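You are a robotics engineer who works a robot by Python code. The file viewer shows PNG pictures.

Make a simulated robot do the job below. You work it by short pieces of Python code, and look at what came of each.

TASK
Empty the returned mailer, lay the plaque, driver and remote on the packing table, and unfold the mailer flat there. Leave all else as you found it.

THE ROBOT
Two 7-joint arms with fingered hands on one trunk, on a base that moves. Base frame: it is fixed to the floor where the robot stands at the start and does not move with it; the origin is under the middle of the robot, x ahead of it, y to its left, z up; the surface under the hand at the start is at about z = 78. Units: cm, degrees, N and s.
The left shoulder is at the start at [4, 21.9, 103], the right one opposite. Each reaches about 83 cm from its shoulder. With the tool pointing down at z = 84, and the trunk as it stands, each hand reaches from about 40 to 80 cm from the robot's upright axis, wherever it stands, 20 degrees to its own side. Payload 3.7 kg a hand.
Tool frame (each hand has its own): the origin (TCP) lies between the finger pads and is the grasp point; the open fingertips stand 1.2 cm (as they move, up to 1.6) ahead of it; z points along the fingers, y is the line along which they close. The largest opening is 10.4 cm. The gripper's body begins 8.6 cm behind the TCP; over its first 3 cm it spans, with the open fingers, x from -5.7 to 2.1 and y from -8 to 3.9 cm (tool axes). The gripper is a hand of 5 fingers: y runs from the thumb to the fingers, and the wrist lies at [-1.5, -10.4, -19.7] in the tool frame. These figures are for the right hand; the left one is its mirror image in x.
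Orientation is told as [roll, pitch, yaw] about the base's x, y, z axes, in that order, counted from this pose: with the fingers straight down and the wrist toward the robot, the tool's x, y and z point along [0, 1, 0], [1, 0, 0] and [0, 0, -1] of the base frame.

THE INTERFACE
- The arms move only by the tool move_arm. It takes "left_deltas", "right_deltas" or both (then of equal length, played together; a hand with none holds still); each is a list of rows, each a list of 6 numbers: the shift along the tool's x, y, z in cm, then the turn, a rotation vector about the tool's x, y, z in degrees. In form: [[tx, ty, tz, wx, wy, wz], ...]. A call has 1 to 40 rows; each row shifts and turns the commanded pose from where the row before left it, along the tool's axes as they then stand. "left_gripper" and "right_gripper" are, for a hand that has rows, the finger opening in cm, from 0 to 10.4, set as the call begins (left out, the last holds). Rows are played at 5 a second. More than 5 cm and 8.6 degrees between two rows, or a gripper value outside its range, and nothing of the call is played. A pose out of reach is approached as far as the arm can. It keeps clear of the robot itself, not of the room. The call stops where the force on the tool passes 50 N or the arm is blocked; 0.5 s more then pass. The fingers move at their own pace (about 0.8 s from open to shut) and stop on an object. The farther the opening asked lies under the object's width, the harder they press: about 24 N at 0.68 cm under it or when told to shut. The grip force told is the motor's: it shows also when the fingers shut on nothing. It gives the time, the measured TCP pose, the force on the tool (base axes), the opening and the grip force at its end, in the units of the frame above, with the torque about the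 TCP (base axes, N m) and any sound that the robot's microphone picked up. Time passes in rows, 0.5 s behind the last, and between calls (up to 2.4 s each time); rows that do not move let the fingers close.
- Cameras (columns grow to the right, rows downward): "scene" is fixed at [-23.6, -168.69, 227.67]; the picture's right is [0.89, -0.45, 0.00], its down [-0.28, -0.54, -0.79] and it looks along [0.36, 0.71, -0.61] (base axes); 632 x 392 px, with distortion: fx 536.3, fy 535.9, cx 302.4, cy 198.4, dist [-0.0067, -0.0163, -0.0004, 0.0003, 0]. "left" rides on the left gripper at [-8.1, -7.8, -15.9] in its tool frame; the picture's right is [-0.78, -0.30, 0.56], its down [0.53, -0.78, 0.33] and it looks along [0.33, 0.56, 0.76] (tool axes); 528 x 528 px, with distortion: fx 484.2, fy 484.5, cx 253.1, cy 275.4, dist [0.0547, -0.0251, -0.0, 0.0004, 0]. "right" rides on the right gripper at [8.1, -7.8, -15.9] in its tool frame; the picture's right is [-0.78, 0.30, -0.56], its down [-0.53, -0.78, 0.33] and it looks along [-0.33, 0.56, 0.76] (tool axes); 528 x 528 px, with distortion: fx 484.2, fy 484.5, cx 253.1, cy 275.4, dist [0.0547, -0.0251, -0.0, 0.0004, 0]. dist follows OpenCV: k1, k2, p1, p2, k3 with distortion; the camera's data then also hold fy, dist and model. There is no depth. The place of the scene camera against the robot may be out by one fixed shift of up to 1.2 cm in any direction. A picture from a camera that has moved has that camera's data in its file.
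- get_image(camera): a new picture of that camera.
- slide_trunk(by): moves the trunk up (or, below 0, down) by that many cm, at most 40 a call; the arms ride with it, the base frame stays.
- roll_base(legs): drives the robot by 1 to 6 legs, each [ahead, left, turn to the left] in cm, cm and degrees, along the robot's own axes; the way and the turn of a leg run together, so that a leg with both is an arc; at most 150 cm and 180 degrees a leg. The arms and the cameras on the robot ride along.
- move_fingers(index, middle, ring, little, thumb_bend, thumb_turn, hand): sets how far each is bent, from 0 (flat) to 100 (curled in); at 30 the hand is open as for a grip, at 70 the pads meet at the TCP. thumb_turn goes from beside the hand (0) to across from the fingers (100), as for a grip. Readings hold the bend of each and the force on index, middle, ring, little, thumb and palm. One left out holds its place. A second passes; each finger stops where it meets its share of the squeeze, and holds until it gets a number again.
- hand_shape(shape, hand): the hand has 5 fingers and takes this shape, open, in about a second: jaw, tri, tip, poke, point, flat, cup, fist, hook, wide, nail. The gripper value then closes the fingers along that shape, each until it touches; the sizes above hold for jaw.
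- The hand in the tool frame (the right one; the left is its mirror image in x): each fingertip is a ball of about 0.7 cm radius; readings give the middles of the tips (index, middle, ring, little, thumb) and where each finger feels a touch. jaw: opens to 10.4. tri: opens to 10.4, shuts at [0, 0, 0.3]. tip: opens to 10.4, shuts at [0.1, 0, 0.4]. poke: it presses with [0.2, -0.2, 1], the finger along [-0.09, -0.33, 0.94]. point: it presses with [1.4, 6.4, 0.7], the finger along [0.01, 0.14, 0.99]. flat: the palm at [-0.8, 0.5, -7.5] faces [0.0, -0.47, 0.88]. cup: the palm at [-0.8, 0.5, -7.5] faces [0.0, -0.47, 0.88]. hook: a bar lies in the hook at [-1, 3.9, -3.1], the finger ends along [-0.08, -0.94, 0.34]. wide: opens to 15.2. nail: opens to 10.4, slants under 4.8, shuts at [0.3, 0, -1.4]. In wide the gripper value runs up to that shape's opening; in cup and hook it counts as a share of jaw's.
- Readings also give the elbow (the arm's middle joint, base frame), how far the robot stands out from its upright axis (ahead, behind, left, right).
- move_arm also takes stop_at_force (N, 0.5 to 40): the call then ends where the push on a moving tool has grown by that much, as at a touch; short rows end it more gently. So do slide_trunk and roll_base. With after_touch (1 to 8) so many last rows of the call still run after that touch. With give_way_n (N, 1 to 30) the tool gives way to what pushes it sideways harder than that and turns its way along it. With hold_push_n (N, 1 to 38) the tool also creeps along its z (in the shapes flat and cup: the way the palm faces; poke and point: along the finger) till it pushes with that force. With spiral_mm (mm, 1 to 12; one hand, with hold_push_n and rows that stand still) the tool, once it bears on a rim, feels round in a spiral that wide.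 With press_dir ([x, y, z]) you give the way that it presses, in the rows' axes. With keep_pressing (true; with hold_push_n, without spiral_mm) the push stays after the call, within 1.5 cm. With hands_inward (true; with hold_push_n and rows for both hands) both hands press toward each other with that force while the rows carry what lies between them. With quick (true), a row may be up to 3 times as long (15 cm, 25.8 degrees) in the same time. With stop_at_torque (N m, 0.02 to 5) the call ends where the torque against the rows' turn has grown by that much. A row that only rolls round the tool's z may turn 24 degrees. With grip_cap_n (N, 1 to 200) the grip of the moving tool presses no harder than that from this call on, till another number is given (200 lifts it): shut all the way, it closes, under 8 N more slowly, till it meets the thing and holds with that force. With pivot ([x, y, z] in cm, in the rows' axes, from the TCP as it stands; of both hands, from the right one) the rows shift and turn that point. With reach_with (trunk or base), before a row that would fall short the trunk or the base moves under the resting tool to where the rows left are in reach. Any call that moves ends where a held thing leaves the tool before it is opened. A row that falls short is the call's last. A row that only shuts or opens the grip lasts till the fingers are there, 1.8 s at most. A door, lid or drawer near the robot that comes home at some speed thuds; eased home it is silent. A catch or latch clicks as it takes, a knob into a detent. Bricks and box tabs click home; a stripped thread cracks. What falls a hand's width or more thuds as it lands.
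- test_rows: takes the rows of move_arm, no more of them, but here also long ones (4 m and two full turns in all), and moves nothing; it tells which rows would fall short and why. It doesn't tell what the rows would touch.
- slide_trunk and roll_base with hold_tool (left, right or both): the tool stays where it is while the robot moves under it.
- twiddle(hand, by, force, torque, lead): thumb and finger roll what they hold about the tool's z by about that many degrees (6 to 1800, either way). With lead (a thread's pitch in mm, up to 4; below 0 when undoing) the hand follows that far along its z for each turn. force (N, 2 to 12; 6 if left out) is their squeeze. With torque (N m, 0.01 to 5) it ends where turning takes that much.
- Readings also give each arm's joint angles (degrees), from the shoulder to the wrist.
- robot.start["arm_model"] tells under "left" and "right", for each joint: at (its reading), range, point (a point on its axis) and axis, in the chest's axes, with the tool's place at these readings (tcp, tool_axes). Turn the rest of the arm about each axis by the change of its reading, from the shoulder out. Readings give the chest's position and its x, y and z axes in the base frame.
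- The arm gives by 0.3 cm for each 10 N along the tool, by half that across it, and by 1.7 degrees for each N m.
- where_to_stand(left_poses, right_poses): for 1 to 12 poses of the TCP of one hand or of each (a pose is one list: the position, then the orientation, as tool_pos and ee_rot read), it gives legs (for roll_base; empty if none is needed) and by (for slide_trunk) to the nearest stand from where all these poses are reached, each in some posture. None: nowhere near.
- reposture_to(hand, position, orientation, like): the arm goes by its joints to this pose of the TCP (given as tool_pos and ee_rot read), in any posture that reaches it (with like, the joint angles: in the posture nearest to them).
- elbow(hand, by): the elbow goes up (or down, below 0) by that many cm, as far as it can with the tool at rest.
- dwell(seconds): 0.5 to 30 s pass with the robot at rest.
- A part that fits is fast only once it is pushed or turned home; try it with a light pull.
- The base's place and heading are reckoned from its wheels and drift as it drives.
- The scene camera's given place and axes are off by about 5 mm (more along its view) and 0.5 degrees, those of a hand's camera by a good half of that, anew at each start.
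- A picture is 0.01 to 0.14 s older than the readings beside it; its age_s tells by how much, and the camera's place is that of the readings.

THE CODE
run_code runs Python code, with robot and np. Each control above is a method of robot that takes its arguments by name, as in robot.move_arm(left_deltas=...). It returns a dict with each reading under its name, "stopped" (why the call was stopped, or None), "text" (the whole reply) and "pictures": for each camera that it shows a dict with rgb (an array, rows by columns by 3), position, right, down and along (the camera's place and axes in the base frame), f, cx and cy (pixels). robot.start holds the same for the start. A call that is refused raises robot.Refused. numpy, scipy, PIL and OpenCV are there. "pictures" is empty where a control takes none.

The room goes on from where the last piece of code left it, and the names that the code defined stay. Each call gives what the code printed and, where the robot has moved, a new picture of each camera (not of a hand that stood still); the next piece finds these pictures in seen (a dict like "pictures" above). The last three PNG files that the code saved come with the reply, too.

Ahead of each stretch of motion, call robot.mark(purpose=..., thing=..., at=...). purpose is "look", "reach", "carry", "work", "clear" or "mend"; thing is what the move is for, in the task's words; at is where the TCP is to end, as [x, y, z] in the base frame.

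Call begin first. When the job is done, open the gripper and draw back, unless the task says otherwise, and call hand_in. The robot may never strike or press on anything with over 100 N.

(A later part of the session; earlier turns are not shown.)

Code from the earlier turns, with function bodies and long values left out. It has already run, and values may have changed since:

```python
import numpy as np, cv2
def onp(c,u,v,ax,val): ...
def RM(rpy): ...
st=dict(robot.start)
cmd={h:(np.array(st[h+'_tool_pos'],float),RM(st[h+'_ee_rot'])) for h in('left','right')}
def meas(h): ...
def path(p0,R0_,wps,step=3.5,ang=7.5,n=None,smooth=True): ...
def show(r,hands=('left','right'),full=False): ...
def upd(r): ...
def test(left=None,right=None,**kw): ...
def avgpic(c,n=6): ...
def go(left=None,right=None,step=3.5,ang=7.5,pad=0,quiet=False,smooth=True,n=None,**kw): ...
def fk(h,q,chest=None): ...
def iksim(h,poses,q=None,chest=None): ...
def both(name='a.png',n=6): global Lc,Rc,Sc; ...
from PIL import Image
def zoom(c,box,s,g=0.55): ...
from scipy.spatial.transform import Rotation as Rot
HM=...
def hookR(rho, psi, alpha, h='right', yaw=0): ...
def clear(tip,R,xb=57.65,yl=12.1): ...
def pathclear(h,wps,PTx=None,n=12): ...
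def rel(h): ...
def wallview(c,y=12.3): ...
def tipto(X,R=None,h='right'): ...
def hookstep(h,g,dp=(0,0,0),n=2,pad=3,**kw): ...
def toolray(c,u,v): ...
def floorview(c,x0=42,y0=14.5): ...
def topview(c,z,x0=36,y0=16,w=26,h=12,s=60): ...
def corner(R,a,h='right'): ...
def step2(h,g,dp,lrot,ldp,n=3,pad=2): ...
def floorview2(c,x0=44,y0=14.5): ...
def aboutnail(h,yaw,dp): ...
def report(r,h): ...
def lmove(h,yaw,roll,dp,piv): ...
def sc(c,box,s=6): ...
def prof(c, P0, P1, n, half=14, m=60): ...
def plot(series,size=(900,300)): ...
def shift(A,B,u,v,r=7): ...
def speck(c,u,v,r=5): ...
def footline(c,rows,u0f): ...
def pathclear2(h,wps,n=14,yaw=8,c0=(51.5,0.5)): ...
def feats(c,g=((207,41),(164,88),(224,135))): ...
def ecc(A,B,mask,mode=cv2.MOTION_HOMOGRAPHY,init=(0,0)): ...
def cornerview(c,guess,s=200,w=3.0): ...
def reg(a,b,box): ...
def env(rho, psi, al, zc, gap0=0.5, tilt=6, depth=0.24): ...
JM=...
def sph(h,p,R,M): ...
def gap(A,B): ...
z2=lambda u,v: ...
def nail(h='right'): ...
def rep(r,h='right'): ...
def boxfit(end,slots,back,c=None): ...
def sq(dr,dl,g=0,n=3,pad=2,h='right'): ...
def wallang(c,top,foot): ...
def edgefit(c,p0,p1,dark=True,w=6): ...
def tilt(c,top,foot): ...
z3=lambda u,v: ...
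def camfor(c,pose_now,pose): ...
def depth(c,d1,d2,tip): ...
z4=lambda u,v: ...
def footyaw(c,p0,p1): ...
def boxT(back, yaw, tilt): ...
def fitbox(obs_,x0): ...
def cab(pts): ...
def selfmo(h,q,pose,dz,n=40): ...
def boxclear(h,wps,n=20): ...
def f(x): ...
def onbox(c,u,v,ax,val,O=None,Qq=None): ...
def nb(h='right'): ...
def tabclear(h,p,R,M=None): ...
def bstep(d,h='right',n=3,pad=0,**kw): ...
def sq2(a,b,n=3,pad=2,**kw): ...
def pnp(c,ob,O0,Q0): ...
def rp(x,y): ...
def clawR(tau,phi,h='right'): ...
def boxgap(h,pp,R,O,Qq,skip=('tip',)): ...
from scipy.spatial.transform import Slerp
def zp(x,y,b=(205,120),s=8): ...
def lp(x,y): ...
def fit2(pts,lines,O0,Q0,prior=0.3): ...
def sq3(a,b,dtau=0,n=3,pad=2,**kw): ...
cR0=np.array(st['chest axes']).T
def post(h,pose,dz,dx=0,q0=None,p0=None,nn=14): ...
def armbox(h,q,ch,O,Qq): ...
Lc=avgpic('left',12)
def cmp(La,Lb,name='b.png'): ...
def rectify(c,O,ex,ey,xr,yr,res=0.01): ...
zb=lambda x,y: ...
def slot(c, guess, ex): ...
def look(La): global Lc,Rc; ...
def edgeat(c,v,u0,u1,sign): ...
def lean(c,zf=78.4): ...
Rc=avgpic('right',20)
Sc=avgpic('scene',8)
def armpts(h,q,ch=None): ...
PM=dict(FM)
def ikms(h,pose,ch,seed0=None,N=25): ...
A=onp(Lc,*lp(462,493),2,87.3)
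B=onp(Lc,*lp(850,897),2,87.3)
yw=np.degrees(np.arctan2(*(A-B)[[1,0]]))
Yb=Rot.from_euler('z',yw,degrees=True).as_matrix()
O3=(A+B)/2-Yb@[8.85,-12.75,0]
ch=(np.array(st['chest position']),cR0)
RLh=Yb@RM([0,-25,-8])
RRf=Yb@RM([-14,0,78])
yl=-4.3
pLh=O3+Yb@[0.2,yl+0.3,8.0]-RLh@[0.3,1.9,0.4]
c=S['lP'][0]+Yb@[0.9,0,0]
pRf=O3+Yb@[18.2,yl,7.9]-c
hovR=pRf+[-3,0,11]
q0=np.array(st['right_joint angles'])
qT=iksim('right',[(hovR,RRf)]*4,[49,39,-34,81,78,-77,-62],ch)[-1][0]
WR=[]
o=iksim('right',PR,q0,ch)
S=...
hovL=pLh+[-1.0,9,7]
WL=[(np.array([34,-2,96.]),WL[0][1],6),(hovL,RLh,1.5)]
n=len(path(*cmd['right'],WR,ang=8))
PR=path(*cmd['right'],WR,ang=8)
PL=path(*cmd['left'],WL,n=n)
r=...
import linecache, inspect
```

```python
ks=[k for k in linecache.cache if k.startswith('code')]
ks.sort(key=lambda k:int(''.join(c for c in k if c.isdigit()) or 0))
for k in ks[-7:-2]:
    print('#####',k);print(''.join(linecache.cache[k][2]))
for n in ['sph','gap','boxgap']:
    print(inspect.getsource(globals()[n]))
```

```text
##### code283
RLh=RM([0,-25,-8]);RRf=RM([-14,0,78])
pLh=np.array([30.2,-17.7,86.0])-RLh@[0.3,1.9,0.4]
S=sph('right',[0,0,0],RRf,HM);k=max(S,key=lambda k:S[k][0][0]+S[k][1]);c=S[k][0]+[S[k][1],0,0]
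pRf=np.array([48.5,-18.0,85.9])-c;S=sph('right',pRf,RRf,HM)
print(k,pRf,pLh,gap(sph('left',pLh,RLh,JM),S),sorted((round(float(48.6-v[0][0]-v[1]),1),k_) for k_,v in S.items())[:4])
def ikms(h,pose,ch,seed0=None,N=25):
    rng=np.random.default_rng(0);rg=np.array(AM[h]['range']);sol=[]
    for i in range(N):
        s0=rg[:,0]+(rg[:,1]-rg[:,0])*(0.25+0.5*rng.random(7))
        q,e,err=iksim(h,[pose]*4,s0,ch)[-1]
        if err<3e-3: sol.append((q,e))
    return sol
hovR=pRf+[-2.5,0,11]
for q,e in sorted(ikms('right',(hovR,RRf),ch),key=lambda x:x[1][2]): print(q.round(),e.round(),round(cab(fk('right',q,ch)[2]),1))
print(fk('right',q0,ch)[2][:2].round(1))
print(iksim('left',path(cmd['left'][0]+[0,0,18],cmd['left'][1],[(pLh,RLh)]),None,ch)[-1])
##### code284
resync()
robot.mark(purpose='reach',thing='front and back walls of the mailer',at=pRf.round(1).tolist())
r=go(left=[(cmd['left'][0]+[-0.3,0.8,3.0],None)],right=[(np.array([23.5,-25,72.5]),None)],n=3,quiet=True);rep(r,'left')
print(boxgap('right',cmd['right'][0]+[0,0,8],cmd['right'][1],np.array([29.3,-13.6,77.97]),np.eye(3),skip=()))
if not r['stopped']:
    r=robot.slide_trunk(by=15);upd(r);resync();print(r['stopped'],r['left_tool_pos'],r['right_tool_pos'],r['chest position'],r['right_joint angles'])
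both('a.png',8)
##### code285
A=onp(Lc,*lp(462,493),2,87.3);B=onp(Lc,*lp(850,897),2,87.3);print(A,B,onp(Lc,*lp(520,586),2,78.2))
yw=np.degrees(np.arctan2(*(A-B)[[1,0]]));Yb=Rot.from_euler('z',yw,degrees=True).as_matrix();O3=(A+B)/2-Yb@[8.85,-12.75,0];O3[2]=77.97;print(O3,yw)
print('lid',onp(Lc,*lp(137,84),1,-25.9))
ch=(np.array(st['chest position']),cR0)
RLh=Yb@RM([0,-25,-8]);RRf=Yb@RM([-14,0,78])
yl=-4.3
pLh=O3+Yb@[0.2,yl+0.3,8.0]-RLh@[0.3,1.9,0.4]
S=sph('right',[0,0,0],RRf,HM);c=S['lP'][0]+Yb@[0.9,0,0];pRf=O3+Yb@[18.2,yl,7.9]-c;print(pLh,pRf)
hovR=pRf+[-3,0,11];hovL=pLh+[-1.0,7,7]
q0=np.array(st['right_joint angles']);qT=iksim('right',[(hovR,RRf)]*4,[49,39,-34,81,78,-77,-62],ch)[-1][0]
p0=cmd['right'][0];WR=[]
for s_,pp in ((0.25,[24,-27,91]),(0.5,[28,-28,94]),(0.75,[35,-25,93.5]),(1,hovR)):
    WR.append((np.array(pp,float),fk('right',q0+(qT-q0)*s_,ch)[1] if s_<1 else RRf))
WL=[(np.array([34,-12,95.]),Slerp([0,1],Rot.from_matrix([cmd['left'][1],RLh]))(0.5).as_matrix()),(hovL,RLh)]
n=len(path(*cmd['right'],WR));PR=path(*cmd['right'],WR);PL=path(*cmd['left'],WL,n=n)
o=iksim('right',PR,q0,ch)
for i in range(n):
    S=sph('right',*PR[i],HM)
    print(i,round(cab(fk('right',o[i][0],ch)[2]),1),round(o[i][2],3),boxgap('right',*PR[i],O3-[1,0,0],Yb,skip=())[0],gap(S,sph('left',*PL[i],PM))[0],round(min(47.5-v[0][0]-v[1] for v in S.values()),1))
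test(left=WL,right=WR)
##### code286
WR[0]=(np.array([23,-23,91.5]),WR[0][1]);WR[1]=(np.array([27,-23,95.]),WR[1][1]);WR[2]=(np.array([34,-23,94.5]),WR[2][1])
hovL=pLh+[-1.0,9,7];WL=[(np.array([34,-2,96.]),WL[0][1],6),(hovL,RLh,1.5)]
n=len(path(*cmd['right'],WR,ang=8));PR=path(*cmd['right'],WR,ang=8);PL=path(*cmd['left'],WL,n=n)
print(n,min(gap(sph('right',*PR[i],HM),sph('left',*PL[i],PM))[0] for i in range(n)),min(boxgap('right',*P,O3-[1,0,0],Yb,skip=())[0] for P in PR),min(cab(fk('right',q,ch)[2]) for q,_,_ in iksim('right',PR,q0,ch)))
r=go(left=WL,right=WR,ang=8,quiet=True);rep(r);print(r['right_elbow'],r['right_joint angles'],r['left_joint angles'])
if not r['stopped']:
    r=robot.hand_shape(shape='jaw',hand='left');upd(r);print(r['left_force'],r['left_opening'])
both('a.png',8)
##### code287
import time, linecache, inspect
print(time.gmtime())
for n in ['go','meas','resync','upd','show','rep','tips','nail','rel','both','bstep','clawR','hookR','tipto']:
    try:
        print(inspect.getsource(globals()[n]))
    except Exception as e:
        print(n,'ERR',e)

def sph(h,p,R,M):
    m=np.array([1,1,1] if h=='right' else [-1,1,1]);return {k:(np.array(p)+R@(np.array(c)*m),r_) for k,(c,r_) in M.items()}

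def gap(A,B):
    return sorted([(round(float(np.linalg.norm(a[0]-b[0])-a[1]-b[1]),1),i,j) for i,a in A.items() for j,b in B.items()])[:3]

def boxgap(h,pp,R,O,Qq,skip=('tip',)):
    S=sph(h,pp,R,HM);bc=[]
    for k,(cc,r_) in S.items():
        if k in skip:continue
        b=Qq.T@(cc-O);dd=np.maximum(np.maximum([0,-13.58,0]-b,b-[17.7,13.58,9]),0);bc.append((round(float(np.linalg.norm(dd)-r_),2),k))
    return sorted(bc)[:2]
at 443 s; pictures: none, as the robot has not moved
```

```python
ex=Yb[:,0];ey=Yb[:,1]
WR=[(pRf-2.5*ex+[0,0,5],RRf),(pRf-1.8*ex,RRf)]
WL=[(pLh+1.0*ex+[0,3.0,5.5],RLh),(pLh+1.0*ex+[0,0,2.5],RLh),(pLh+1.0*ex,RLh)]
n=7
PR=path(*cmd['right'],WR,n=n);PL=path(*cmd['left'],WL,n=n)
for a,b in zip(PR,PL):
    print(a[0].round(1),b[0].round(1),gap(sph('right',*a,HM),sph('left',*b,JM))[0])
print({k:(Yb.T@(v[0]-O3)).round(1).tolist()+[v[1]] for k,v in sph('right',pRf,RRf,HM).items()})
print({k:(Yb.T@(v[0]-O3)).round(1).tolist()+[v[1]] for k,v in sph('left',pLh,RLh,JM).items()})
test(left=WL,right=WR)
```

```text
[ 40.8 -18.3  89.6] [ 27.9 -11.   92.1] (6.8, 'mcp', 'iP')
[ 40.9 -18.4  88. ] [ 28.5 -12.8  91.6] (5.9, 'mcp', 'iP')
[ 41.  -18.5  86.4] [ 29.  -14.4  91.1] (5.6, 'mcp', 'iP')
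[ 41.2 -18.5  84.9] [ 29.3 -15.9  90.2] (4.3, 'cam', 'iM')
[ 41.4 -18.5  83.3] [ 29.3 -17.2  88.9] (3.1, 'cam', 'iM')
[ 41.6 -18.5  81.7] [ 29.3 -18.   87.3] (2.3, 'cam', 'iM')
[ 41.8 -18.5  80.2] [ 29.3 -18.2  85.5] (2.1, 'cam', 'iM')
{'tip': [13.5, 0.6, 1.9, 0.74], 'dip': [13.0, 0.5, 3.8, 0.8], 'pip': [12.3, -0.2, 6.2, 0.92], 'mcp': [10.9, -2.3, 10.2, 1.15], 'mP': [14.4, -3.7, 5.2, 0.95], 'rP': [15.9, -4.0, 6.3, 0.95], 'lP': [17.3, -4.3, 7.9, 0.9], 'mD': [13.7, -6.1, 5.6, 0.85], 'rD': [15.1, -6.4, 6.6, 0.85], 'lD': [16.4, -6.5, 7.7, 0.8], 'mM': [13.0, -2.8, 10.7, 1.15], 'rM': [14.7, -3.3, 11.3, 1.15], 'lM': [16.2, -4.1, 12.3, 1.1], 'palmL': [13.8, -9.0, 15.8, 1.8], 'palmL2': [11.8, -11.6, 18.6, 2.2], 'tT': [11.7, -2.1, 4.3, 0.85], 'tI': [11.0, -4.8, 4.4, 1.0], 'tM': [10.2, -8.2, 6.7, 1.3], 'tC': [9.9, -9.7, 11.8, 2.2], 'wrist': [8.1, -15.3, 21.7, 4.2], 'cam': [0.4, -11.0, 15.7, 2.8]}
{'i': [-0.7, -4.8, 7.6, 0.7], 'm': [-0.5, -3.1, 7.6, 0.7], 'r': [-0.4, -1.5, 8.0, 0.7], 'l': [-0.6, 0.0, 9.2, 0.7], 't': [-2.5, -3.9, 6.9, 0.7], 'iP': [-0.3, -5.2, 12.7, 0.95], 'lP': [-0.3, 0.4, 13.4, 0.9], 'iM': [-2.8, -5.1, 16.5, 1.15], 'lM': [-2.8, 0.9, 16.9, 1.1], 'palmL': [-9.3, 1.3, 18.1, 1.8], 'back': [-7.0, -2.3, 19.3, 2], 'tI': [-5.2, -3.5, 8.1, 1], 'tM': [-8.2, -3.4, 10.1, 1.3], 'tC': [-10.4, -3.1, 14.5, 2.2], 'wrist': [-19.1, -0.1, 21.0, 4.2], 'cam': [-16.5, -10.1, 18.7, 2.8]}
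4 rows: every row is in reach
left fingertips at the last pose, as now bent (base frame): [[34.5, -18.8, 87.8], [34.7, -17.1, 87.7], [34.4, -15.4, 87.9], [33.3, -13.9, 89.4], [24.0, -18.1, 82.9]]
right fingertips at the last pose, as now bent (base frame): [[41.1, -12.0, 79.9], [41.3, -19.0, 86.1], [42.7, -19.5, 87.0], [43.8, -19.5, 87.7], [39.8, -15.1, 82.5]]
at 443 s; pictures: scene
```

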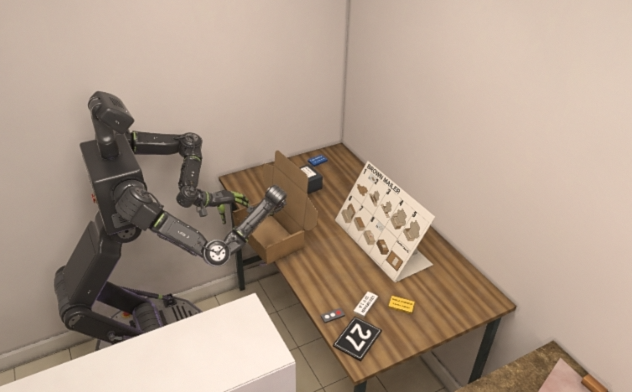

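```python
robot.mark(purpose='reach',thing='front and back walls of the mailer',at=(pRf-1.5*ex).round(1).tolist())
WR=[(pRf-2.3*ex+[0,0,5],RRf),(pRf-1.5*ex,RRf)]
WL=[(pLh+0.3*ex+[0,2.5,5.0],RLh),(pLh+0.5*ex+[0,0,2.5],RLh),(pLh+0.5*ex,RLh)]
r=go(left=WL,right=WR,n=9,left_gripper=3.0,quiet=True);show(r)
both('a.png',8)
```

```text
t 445.1 stopped None
left pos [28.62, -18.25, 85.58] rot [-0.1, -25.0, -0.9] F [0.1, -0.3, 0.6] T [-0.05, -0.03, -0.01] open 2.83 grip 0.0 ff [0.6, 0.0, 0.0, 0.0, 0.0, 0.0]
   q [58.7, -20.3, -98.3, 76.0, -0.6, -95.8, 97.6] elbow [13.79, 13.03, 101.9]
right pos [42.19, -18.28, 80.16] rot [-13.7, 0.1, 85.4] F [0.2, 0.0, -0.7] T [0.02, 0.03, 0.02] open 0.0 grip 0.2 ff [0.0, 0.0, 0.0, 0.0, 0.0, 0.0]
   q [41.7, 29.2, -28.4, 67.7, 72.6, -75.9, -80.7] elbow [8.86, -32.67, 97.77]
    left_touch: [[-0.69, 1.69, 0.14], -, -, -, -] | left joints allow a turn about the tool's z of: [100.0, 0.0] | right joints allow a turn about the tool's z of: [60.0, -100.0]
at 445 s; pictures: scene, right, left, a.png
```

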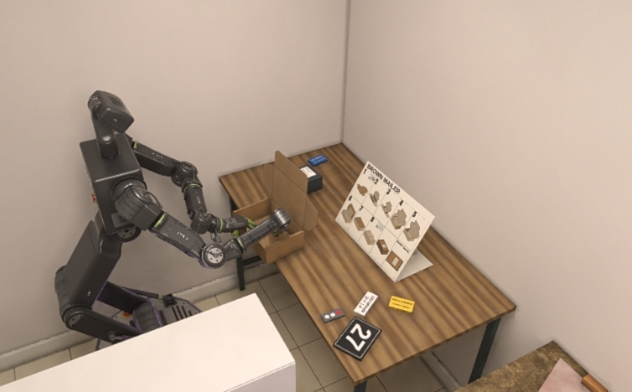

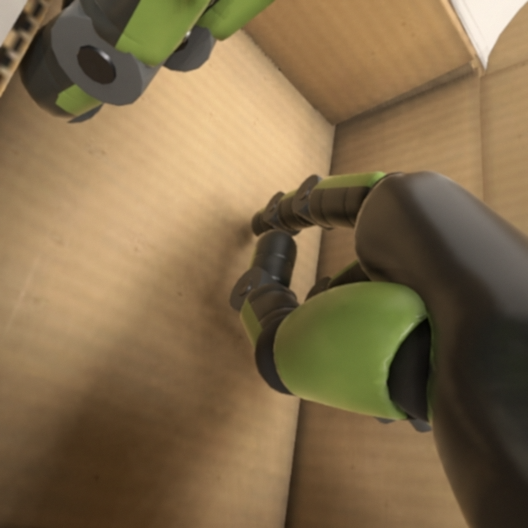

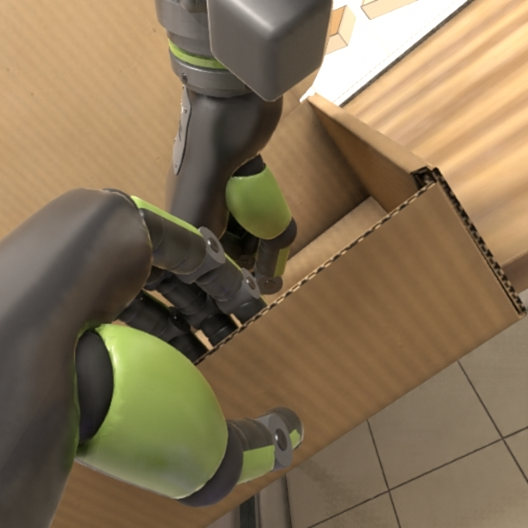

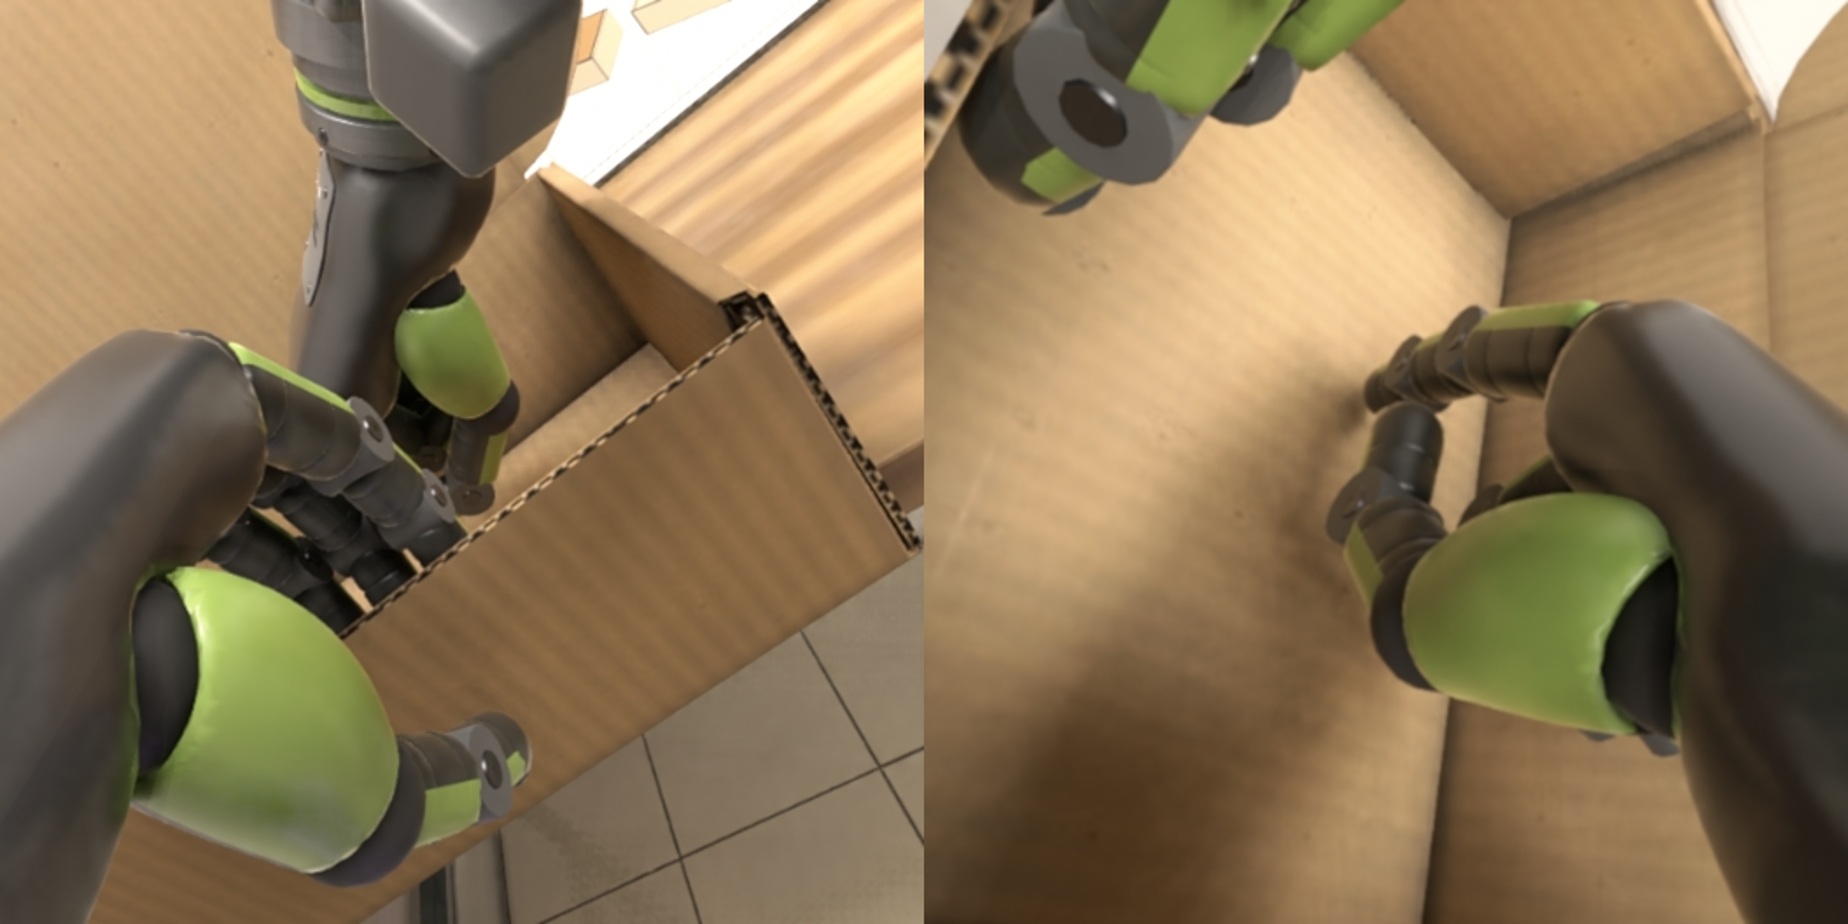

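```python
robot.mark(purpose='work',thing='front and back walls of the mailer',at=(pRf+1.0*ex).round(1).tolist())
def spread(dl,dr,n=3,pad=3,**kw):
    r=go(left=[(cmd['left'][0]+Yb@np.array(dl,float),None)],right=[(cmd['right'][0]+Yb@np.array(dr,float),None)],n=n,pad=pad,smooth=False,quiet=True,**kw)
    print('t',r['t'],r['stopped'])
    for h in ('left','right'):
        F=np.array(r.get(h+'_mean force') or r[h+'_force'])
        print(h,'box pos',(Yb.T@(meas(h)[0]-O3)).round(2),r[h+'_ee_rot'],'F box',(Yb.T@F).round(1),r[h+'_finger forces'],r[h+'_bend'],r[h+'_opening'])
        p,R=meas(h)
        for i,t in enumerate(r.get(h+'_touch') or []):
            if t is not None: print('    touch',i,(Yb.T@(p+R@np.array(t)-O3)).round(2))
    known=('t:','left_','right_','trunk travel','robot x','stands out','chest ','left joints','right joints')
    e_=[l for l in r['text'].split('\n') if not l.startswith(known)]
    if e_: print('  TEXT',e_)
    return r
r=spread([0,0,0],[3.2,0,0],n=7,pad=0,stop_at_force=10)
both('a.png',6)
```

```text
t 447.1 None
left box pos [-1.19 -3.76  7.6 ] [0.0, -25.0, -0.8] F box [ 5.4 -0.8 -0.3] [3.3, 1.2, 0.7, 0.1, 0.0, 0.0] [55.0, 57.0, 58.0, 59.0, 59.0, 100.0] 2.99
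    touch 0 [ 0.7  -4.74  8.27]
    touch 1 [ 0.62 -3.01  8.11]
    touch 2 [ 0.71 -1.21  8.52]
right box pos [15.17 -5.68  2.32] [-14.2, 0.3, 85.4] F box [-5.8  0.2 -0.3] [0.0, 0.1, 0.0, 5.4, 0.1, 0.0] [28.0, 100.0, 100.0, 100.0, 98.0, 87.0] 0.0
    touch 3 [19.33 -5.31  7.74]
at 447 s; pictures: scene, right, a.png
```

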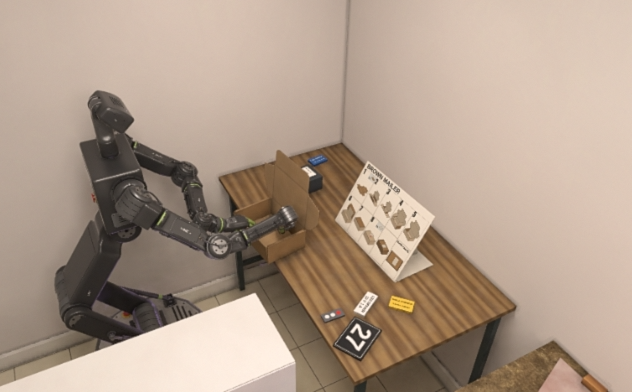

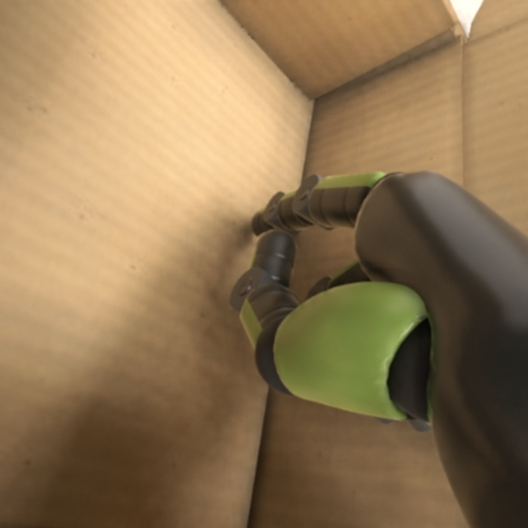

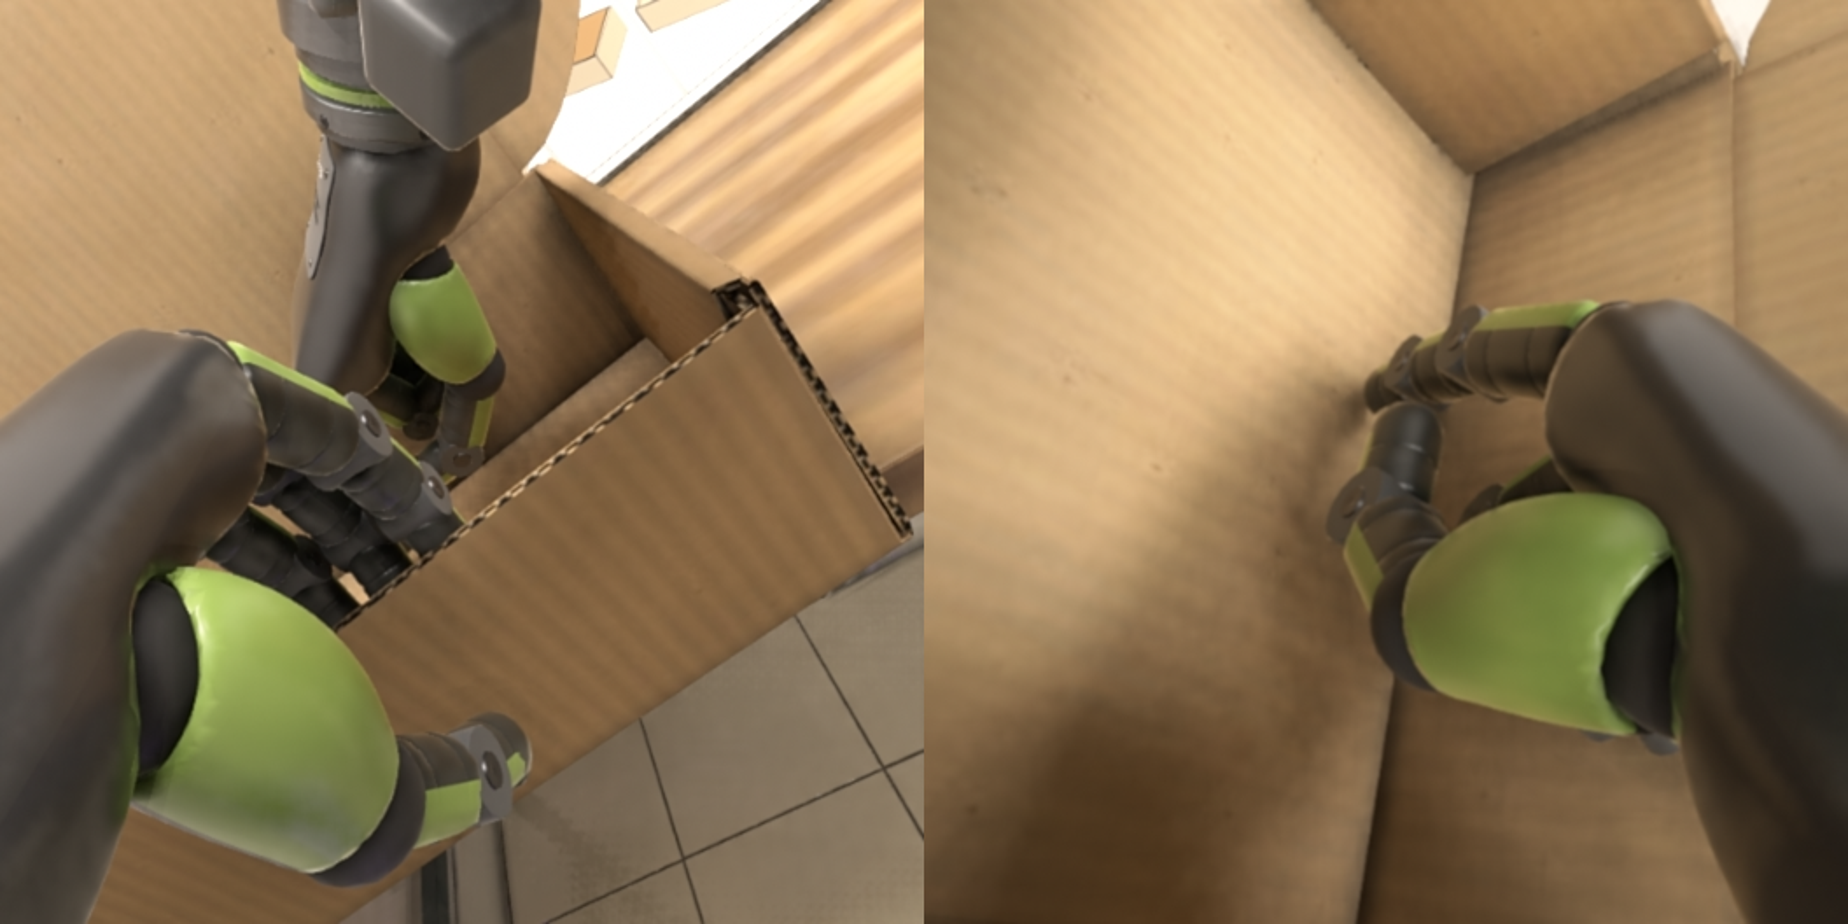

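```python
r=spread([-1.3,0,-0.1],[1.0,0,-0.1],n=5,pad=3)
both('a.png',6)
```

```text
t 449.2 None
left box pos [-0.83 -3.65  7.77] [0.1, -25.2, -0.6] F box [17.5 -1.4 -0. ] [10.9, 5.2, 1.7, 0.0, 0.0, 0.0] [57.0, 58.0, 59.0, 59.0, 59.0, 100.0] 3.0
    touch 0 [ 0.98 -4.47  8.34]
    touch 1 [ 1.01 -2.88  8.37]
    touch 2 [ 0.96 -1.2   8.7 ]
right box pos [15.85 -5.67  2.34] [-15.5, -0.2, 85.8] F box [-18.2  -0.    4.1] [0.1, 0.0, 0.0, 18.9, 0.0, 0.0] [28.0, 100.0, 100.0, 100.0, 98.0, 87.0] 0.0
    touch 3 [19.51 -5.06  7.71]
at 449 s; pictures: scene, right, left, a.png
```

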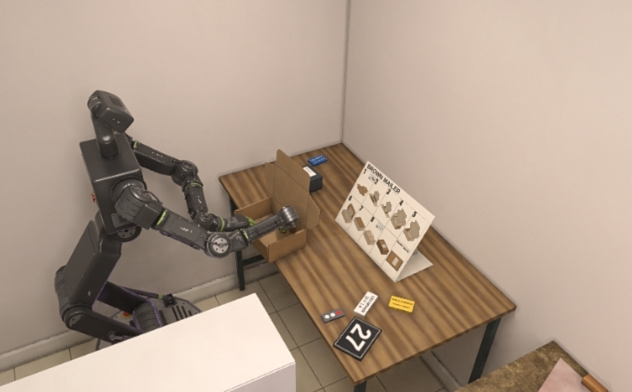

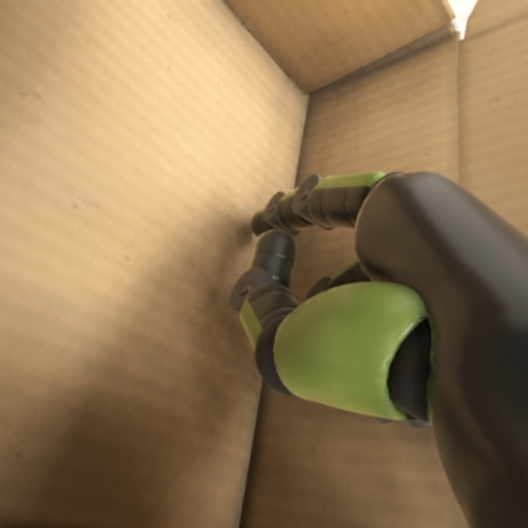

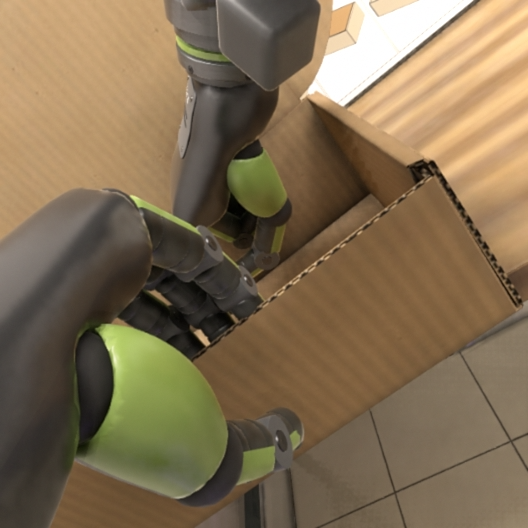

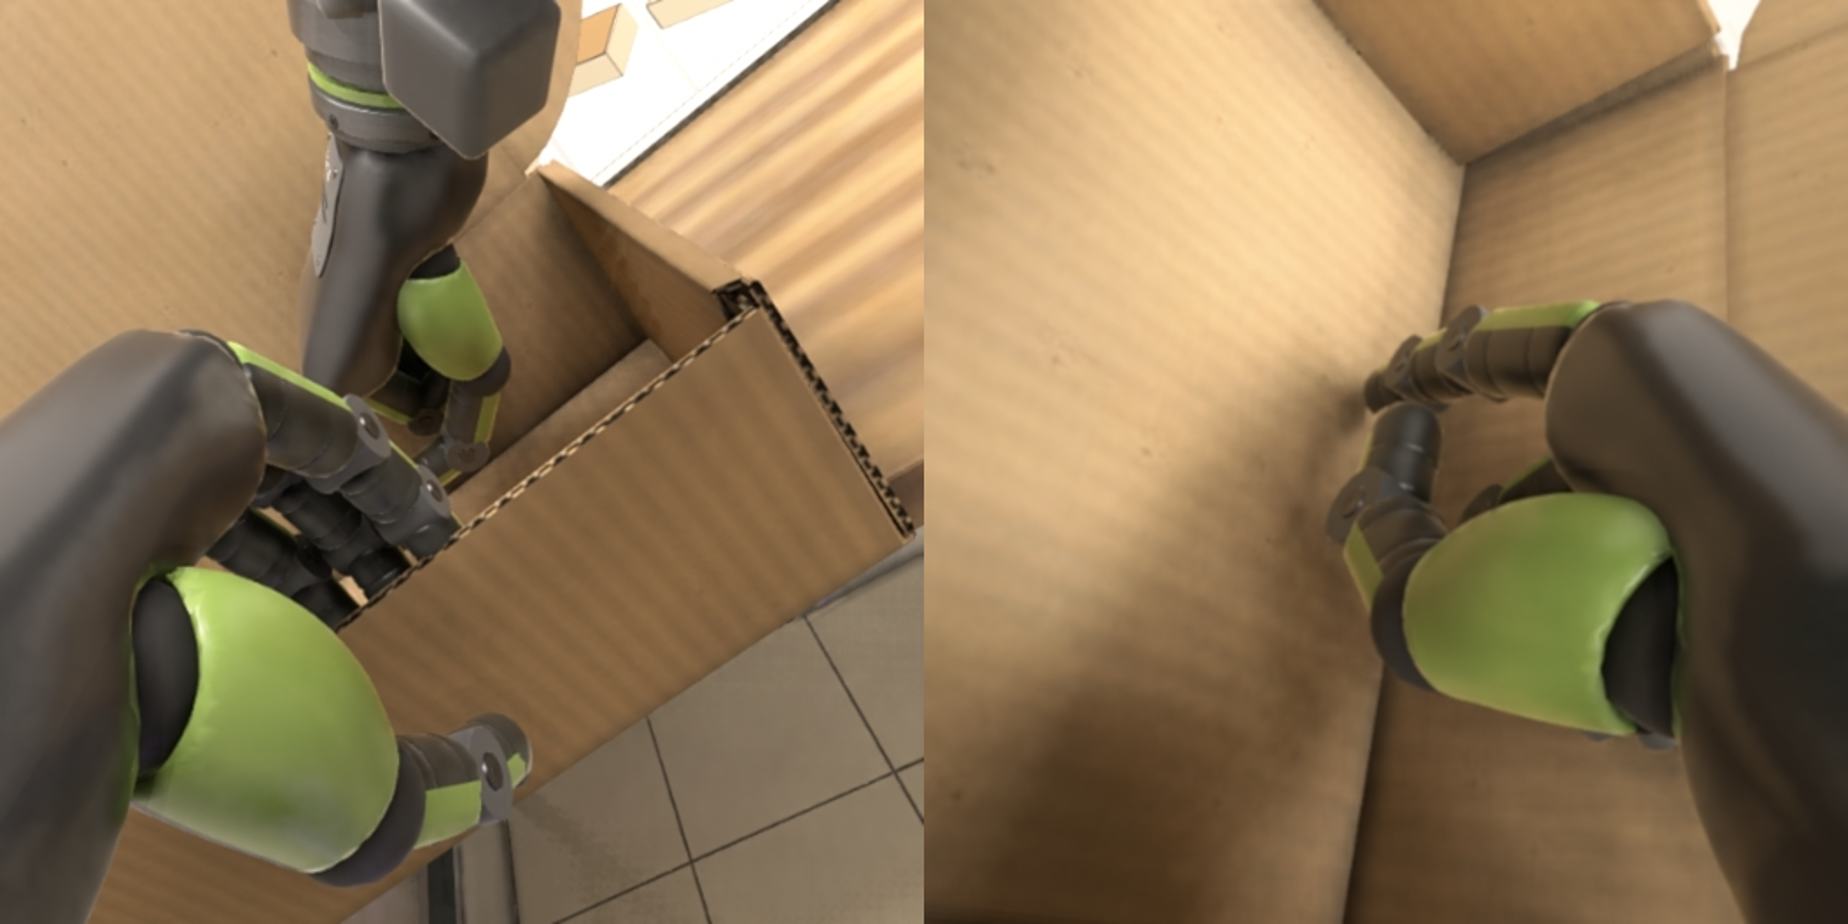

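```python
print(Yb.T@(cmd['left'][0]-O3),Yb.T@(cmd['right'][0]-O3),st['left_joint angles'],st['chest position'])
Rc0=Rc;Lc0=Lc
r=spread([-1.7,0,-0.15],[0.6,0,0.0],n=5,pad=5)
both('a.png',6)
print(st['left_joint angles'],st['chest position'])
```

```text
[-2.51 -4.03  7.46] [16.17 -5.84  2.1 ] [59.7, -20.2, -99.1, 75.3, 0.4, -95.4, 98.6] [-14.67, 3.7, 117.53]
t 450.1 None
left box pos [-0.8  -3.63  7.8 ] [0.1, -25.3, -0.5] F box [20.6 -0.9 -0.2] [13.0, 4.9, 1.5, 0.0, 0.0, 0.1] [57.0, 58.0, 59.0, 59.0, 59.0, 100.0] 2.96
    touch 0 [ 1.06 -4.45  8.4 ]
    touch 1 [ 1.01 -2.81  8.31]
    touch 2 [ 0.97 -1.18  8.59]
right box pos [15.81 -5.77  2.13] [-15.7, -0.4, 86.0] F box [-21.8  -1.    5.6] [0.0, 0.0, 0.0, 23.2, 0.1, 0.1] [28.0, 100.0, 100.0, 100.0, 98.0, 87.0] 0.0
    touch 3 [19.44 -5.09  7.57]
  TEXT ["left hand out of reach, approached as far as the arm can: row 2 (row 2: the arm would meet the robot's body; short by 0.4 cm and 0.0 degrees)"]
[59.7, -20.2, -99.1, 75.1, 0.4, -95.4, 98.6] [-14.75, 3.7, 117.46]
at 450 s; pictures: scene, a.png
```

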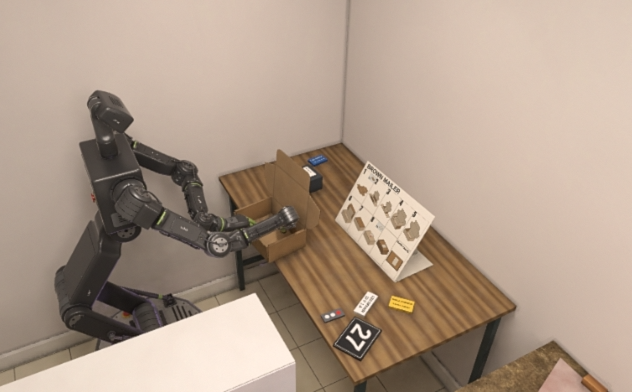

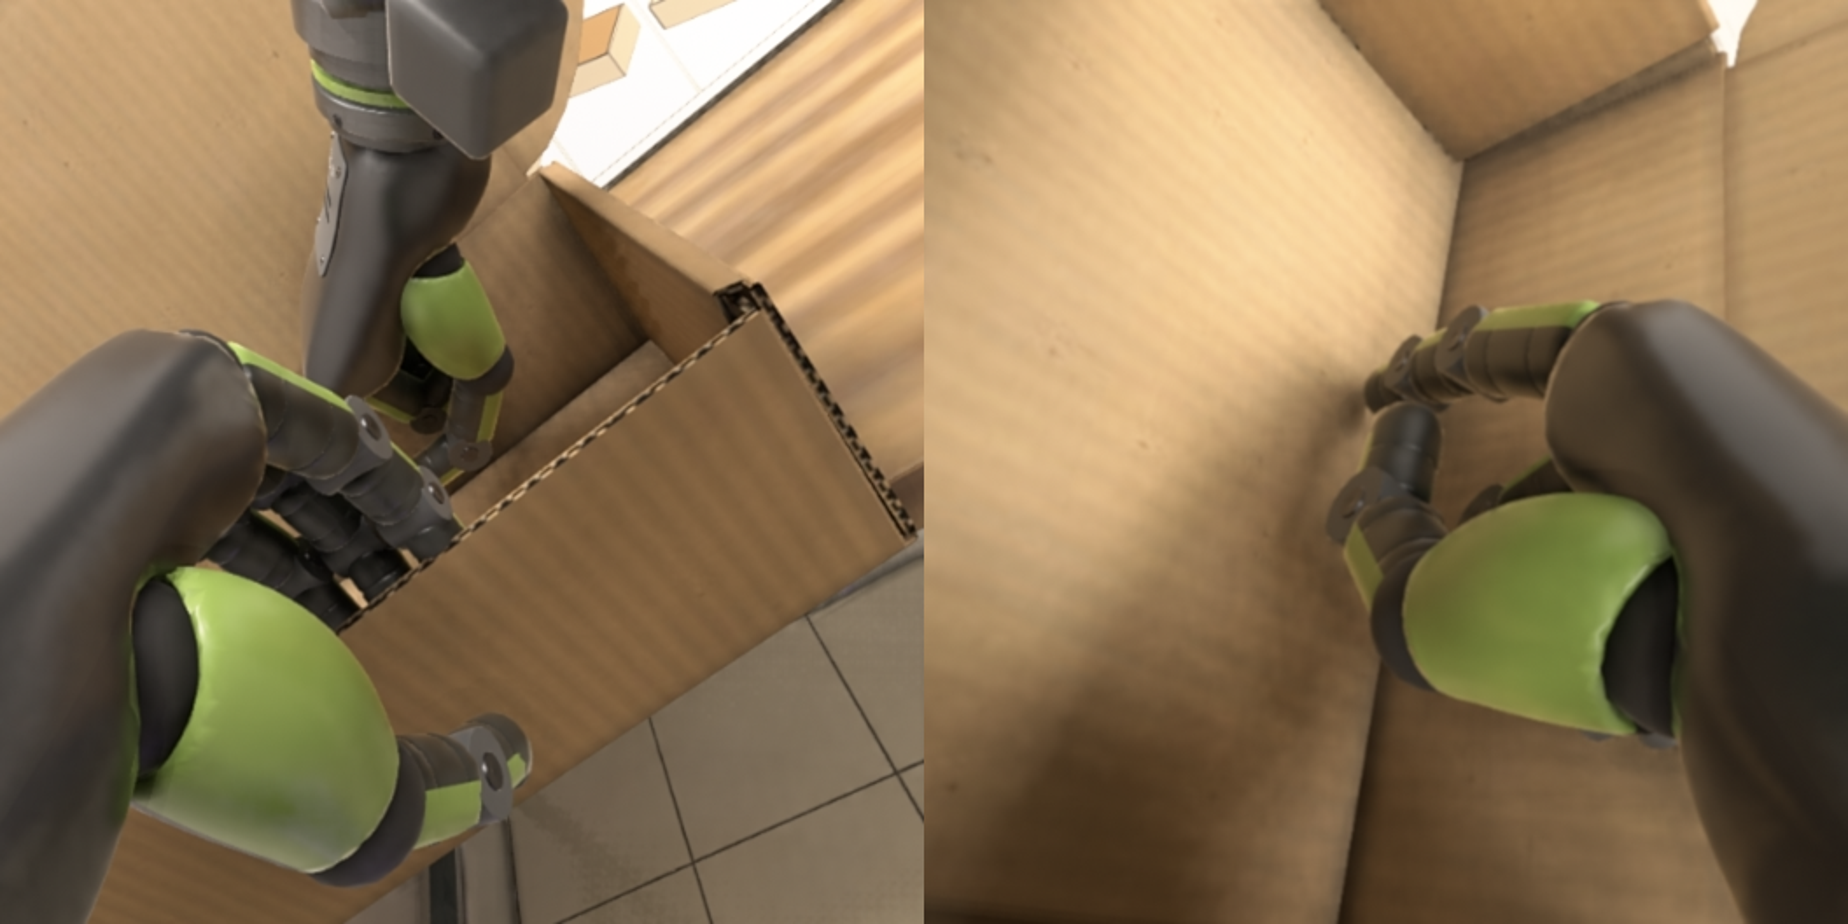

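```python
cmd['left']=(O3+Yb@[-2.8,-4.03,7.42],cmd['left'][1]);cmd['right']=(O3+Yb@[16.41,-5.84,2.1],cmd['right'][1])
def push(dr,n=3,pad=3,**kw):
    r=go(right=[(cmd['right'][0]+Yb@np.array(dr,float),None)],n=n,pad=pad,smooth=False,quiet=True,**kw);rep2(r);return r
def rep2(r):
    print('t',r['t'],r['stopped'])
    for h in ('left','right'):
        F=np.array(r.get(h+'_mean force') or r[h+'_force'])
        print(h,'box pos',(Yb.T@(meas(h)[0]-O3)).round(2),r[h+'_ee_rot'],'F box',(Yb.T@F).round(1),r[h+'_finger forces'],r[h+'_bend'],r[h+'_opening'])
        p,R=meas(h)
        for i,t in enumerate(r.get(h+'_touch') or []):
            if t is not None: print('    touch',i,(Yb.T@(p+R@np.array(t)-O3)).round(2))
    known=('t:','left_','right_','trunk travel','robot x','stands out','chest ','left joints','right joints')
    e_=[l for l in r['text'].split('\n') if not l.startswith(known)]
    if e_: print('  TEXT',e_)
r=push([2.2,0,0.1],n=5,pad=5)
both('a.png',6)
```

```text
t 452.6 None
left box pos [ 0.27 -3.36  7.77] [0.2, -25.7, -0.4] F box [41.4 -5.7  0.4] [23.0, 14.7, 7.8, 0.0, 0.0, 0.1] [55.0, 56.0, 57.0, 59.0, 59.0, 100.0] 3.12
    touch 0 [ 2.41 -3.66  8.6 ]
    touch 1 [ 2.39 -2.56  8.4 ]
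    touch 2 [ 2.39 -1.    8.74]
right box pos [17.8  -5.6   2.21] [-16.9, -0.4, 86.3] F box [-40.7   7.6  14.9] [0.1, 0.0, 0.1, 47.4, 0.0, 0.0] [28.0, 100.0, 100.0, 100.0, 98.0, 87.0] 0.0
    touch 3 [20.9  -4.89  7.68]
at 453 s; pictures: scene, right, left, a.png
```

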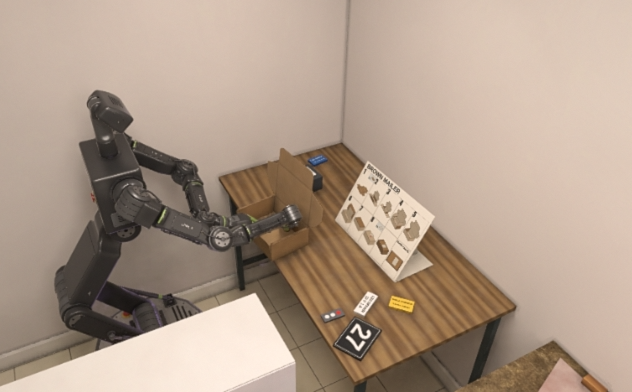

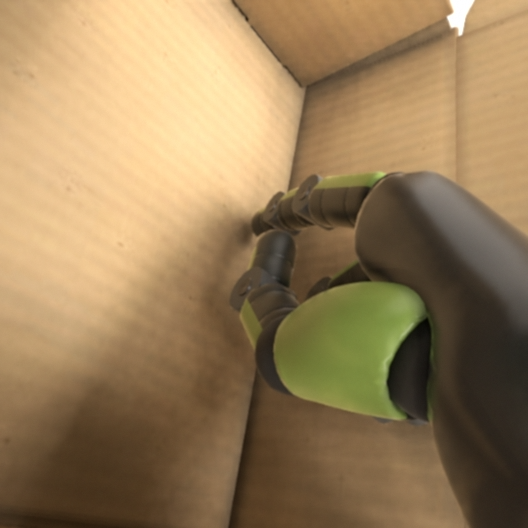

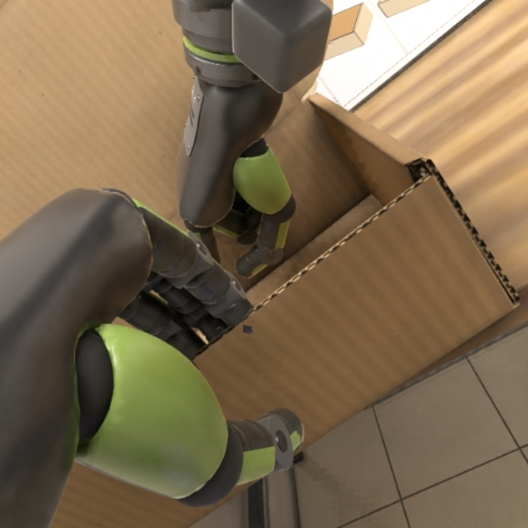

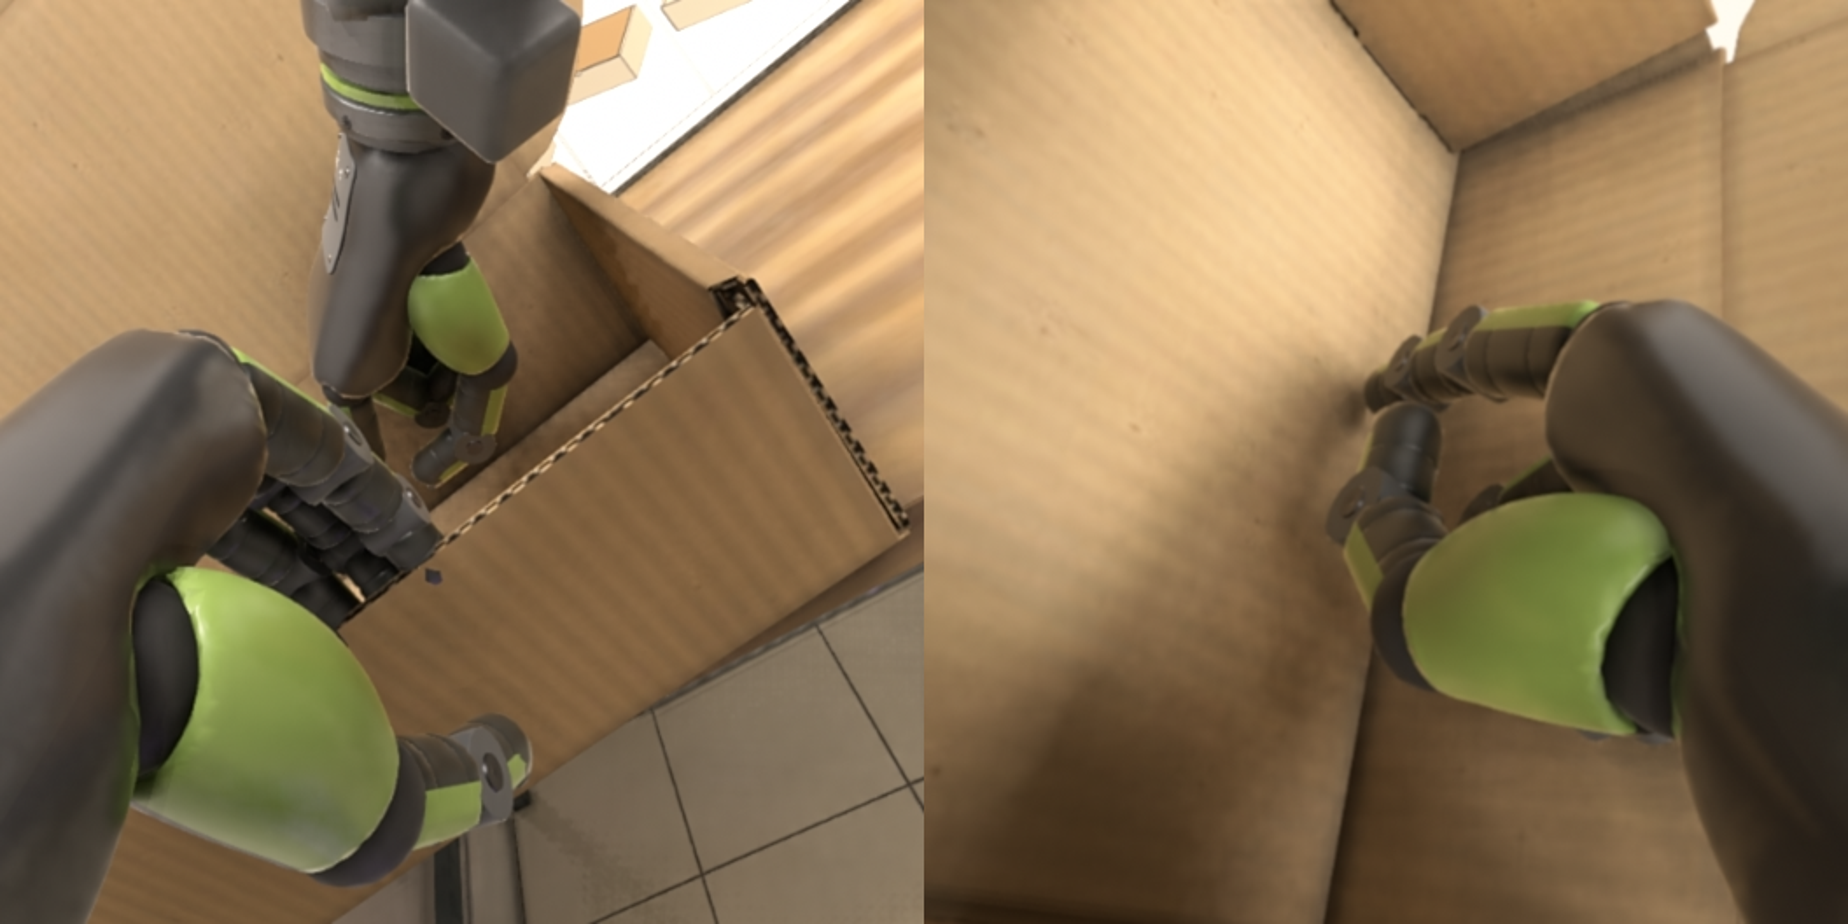

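```python
Rc=avgpic('right',12)
a=zoom(Rc0,(200,0,500,120),6,0.8);b=zoom(Rc,(200,0,500,120),6,0.8)
Image.fromarray(np.vstack([np.array(a),np.array(b)])).save('a.png')
```

```text
at 453 s; pictures: a.png
```

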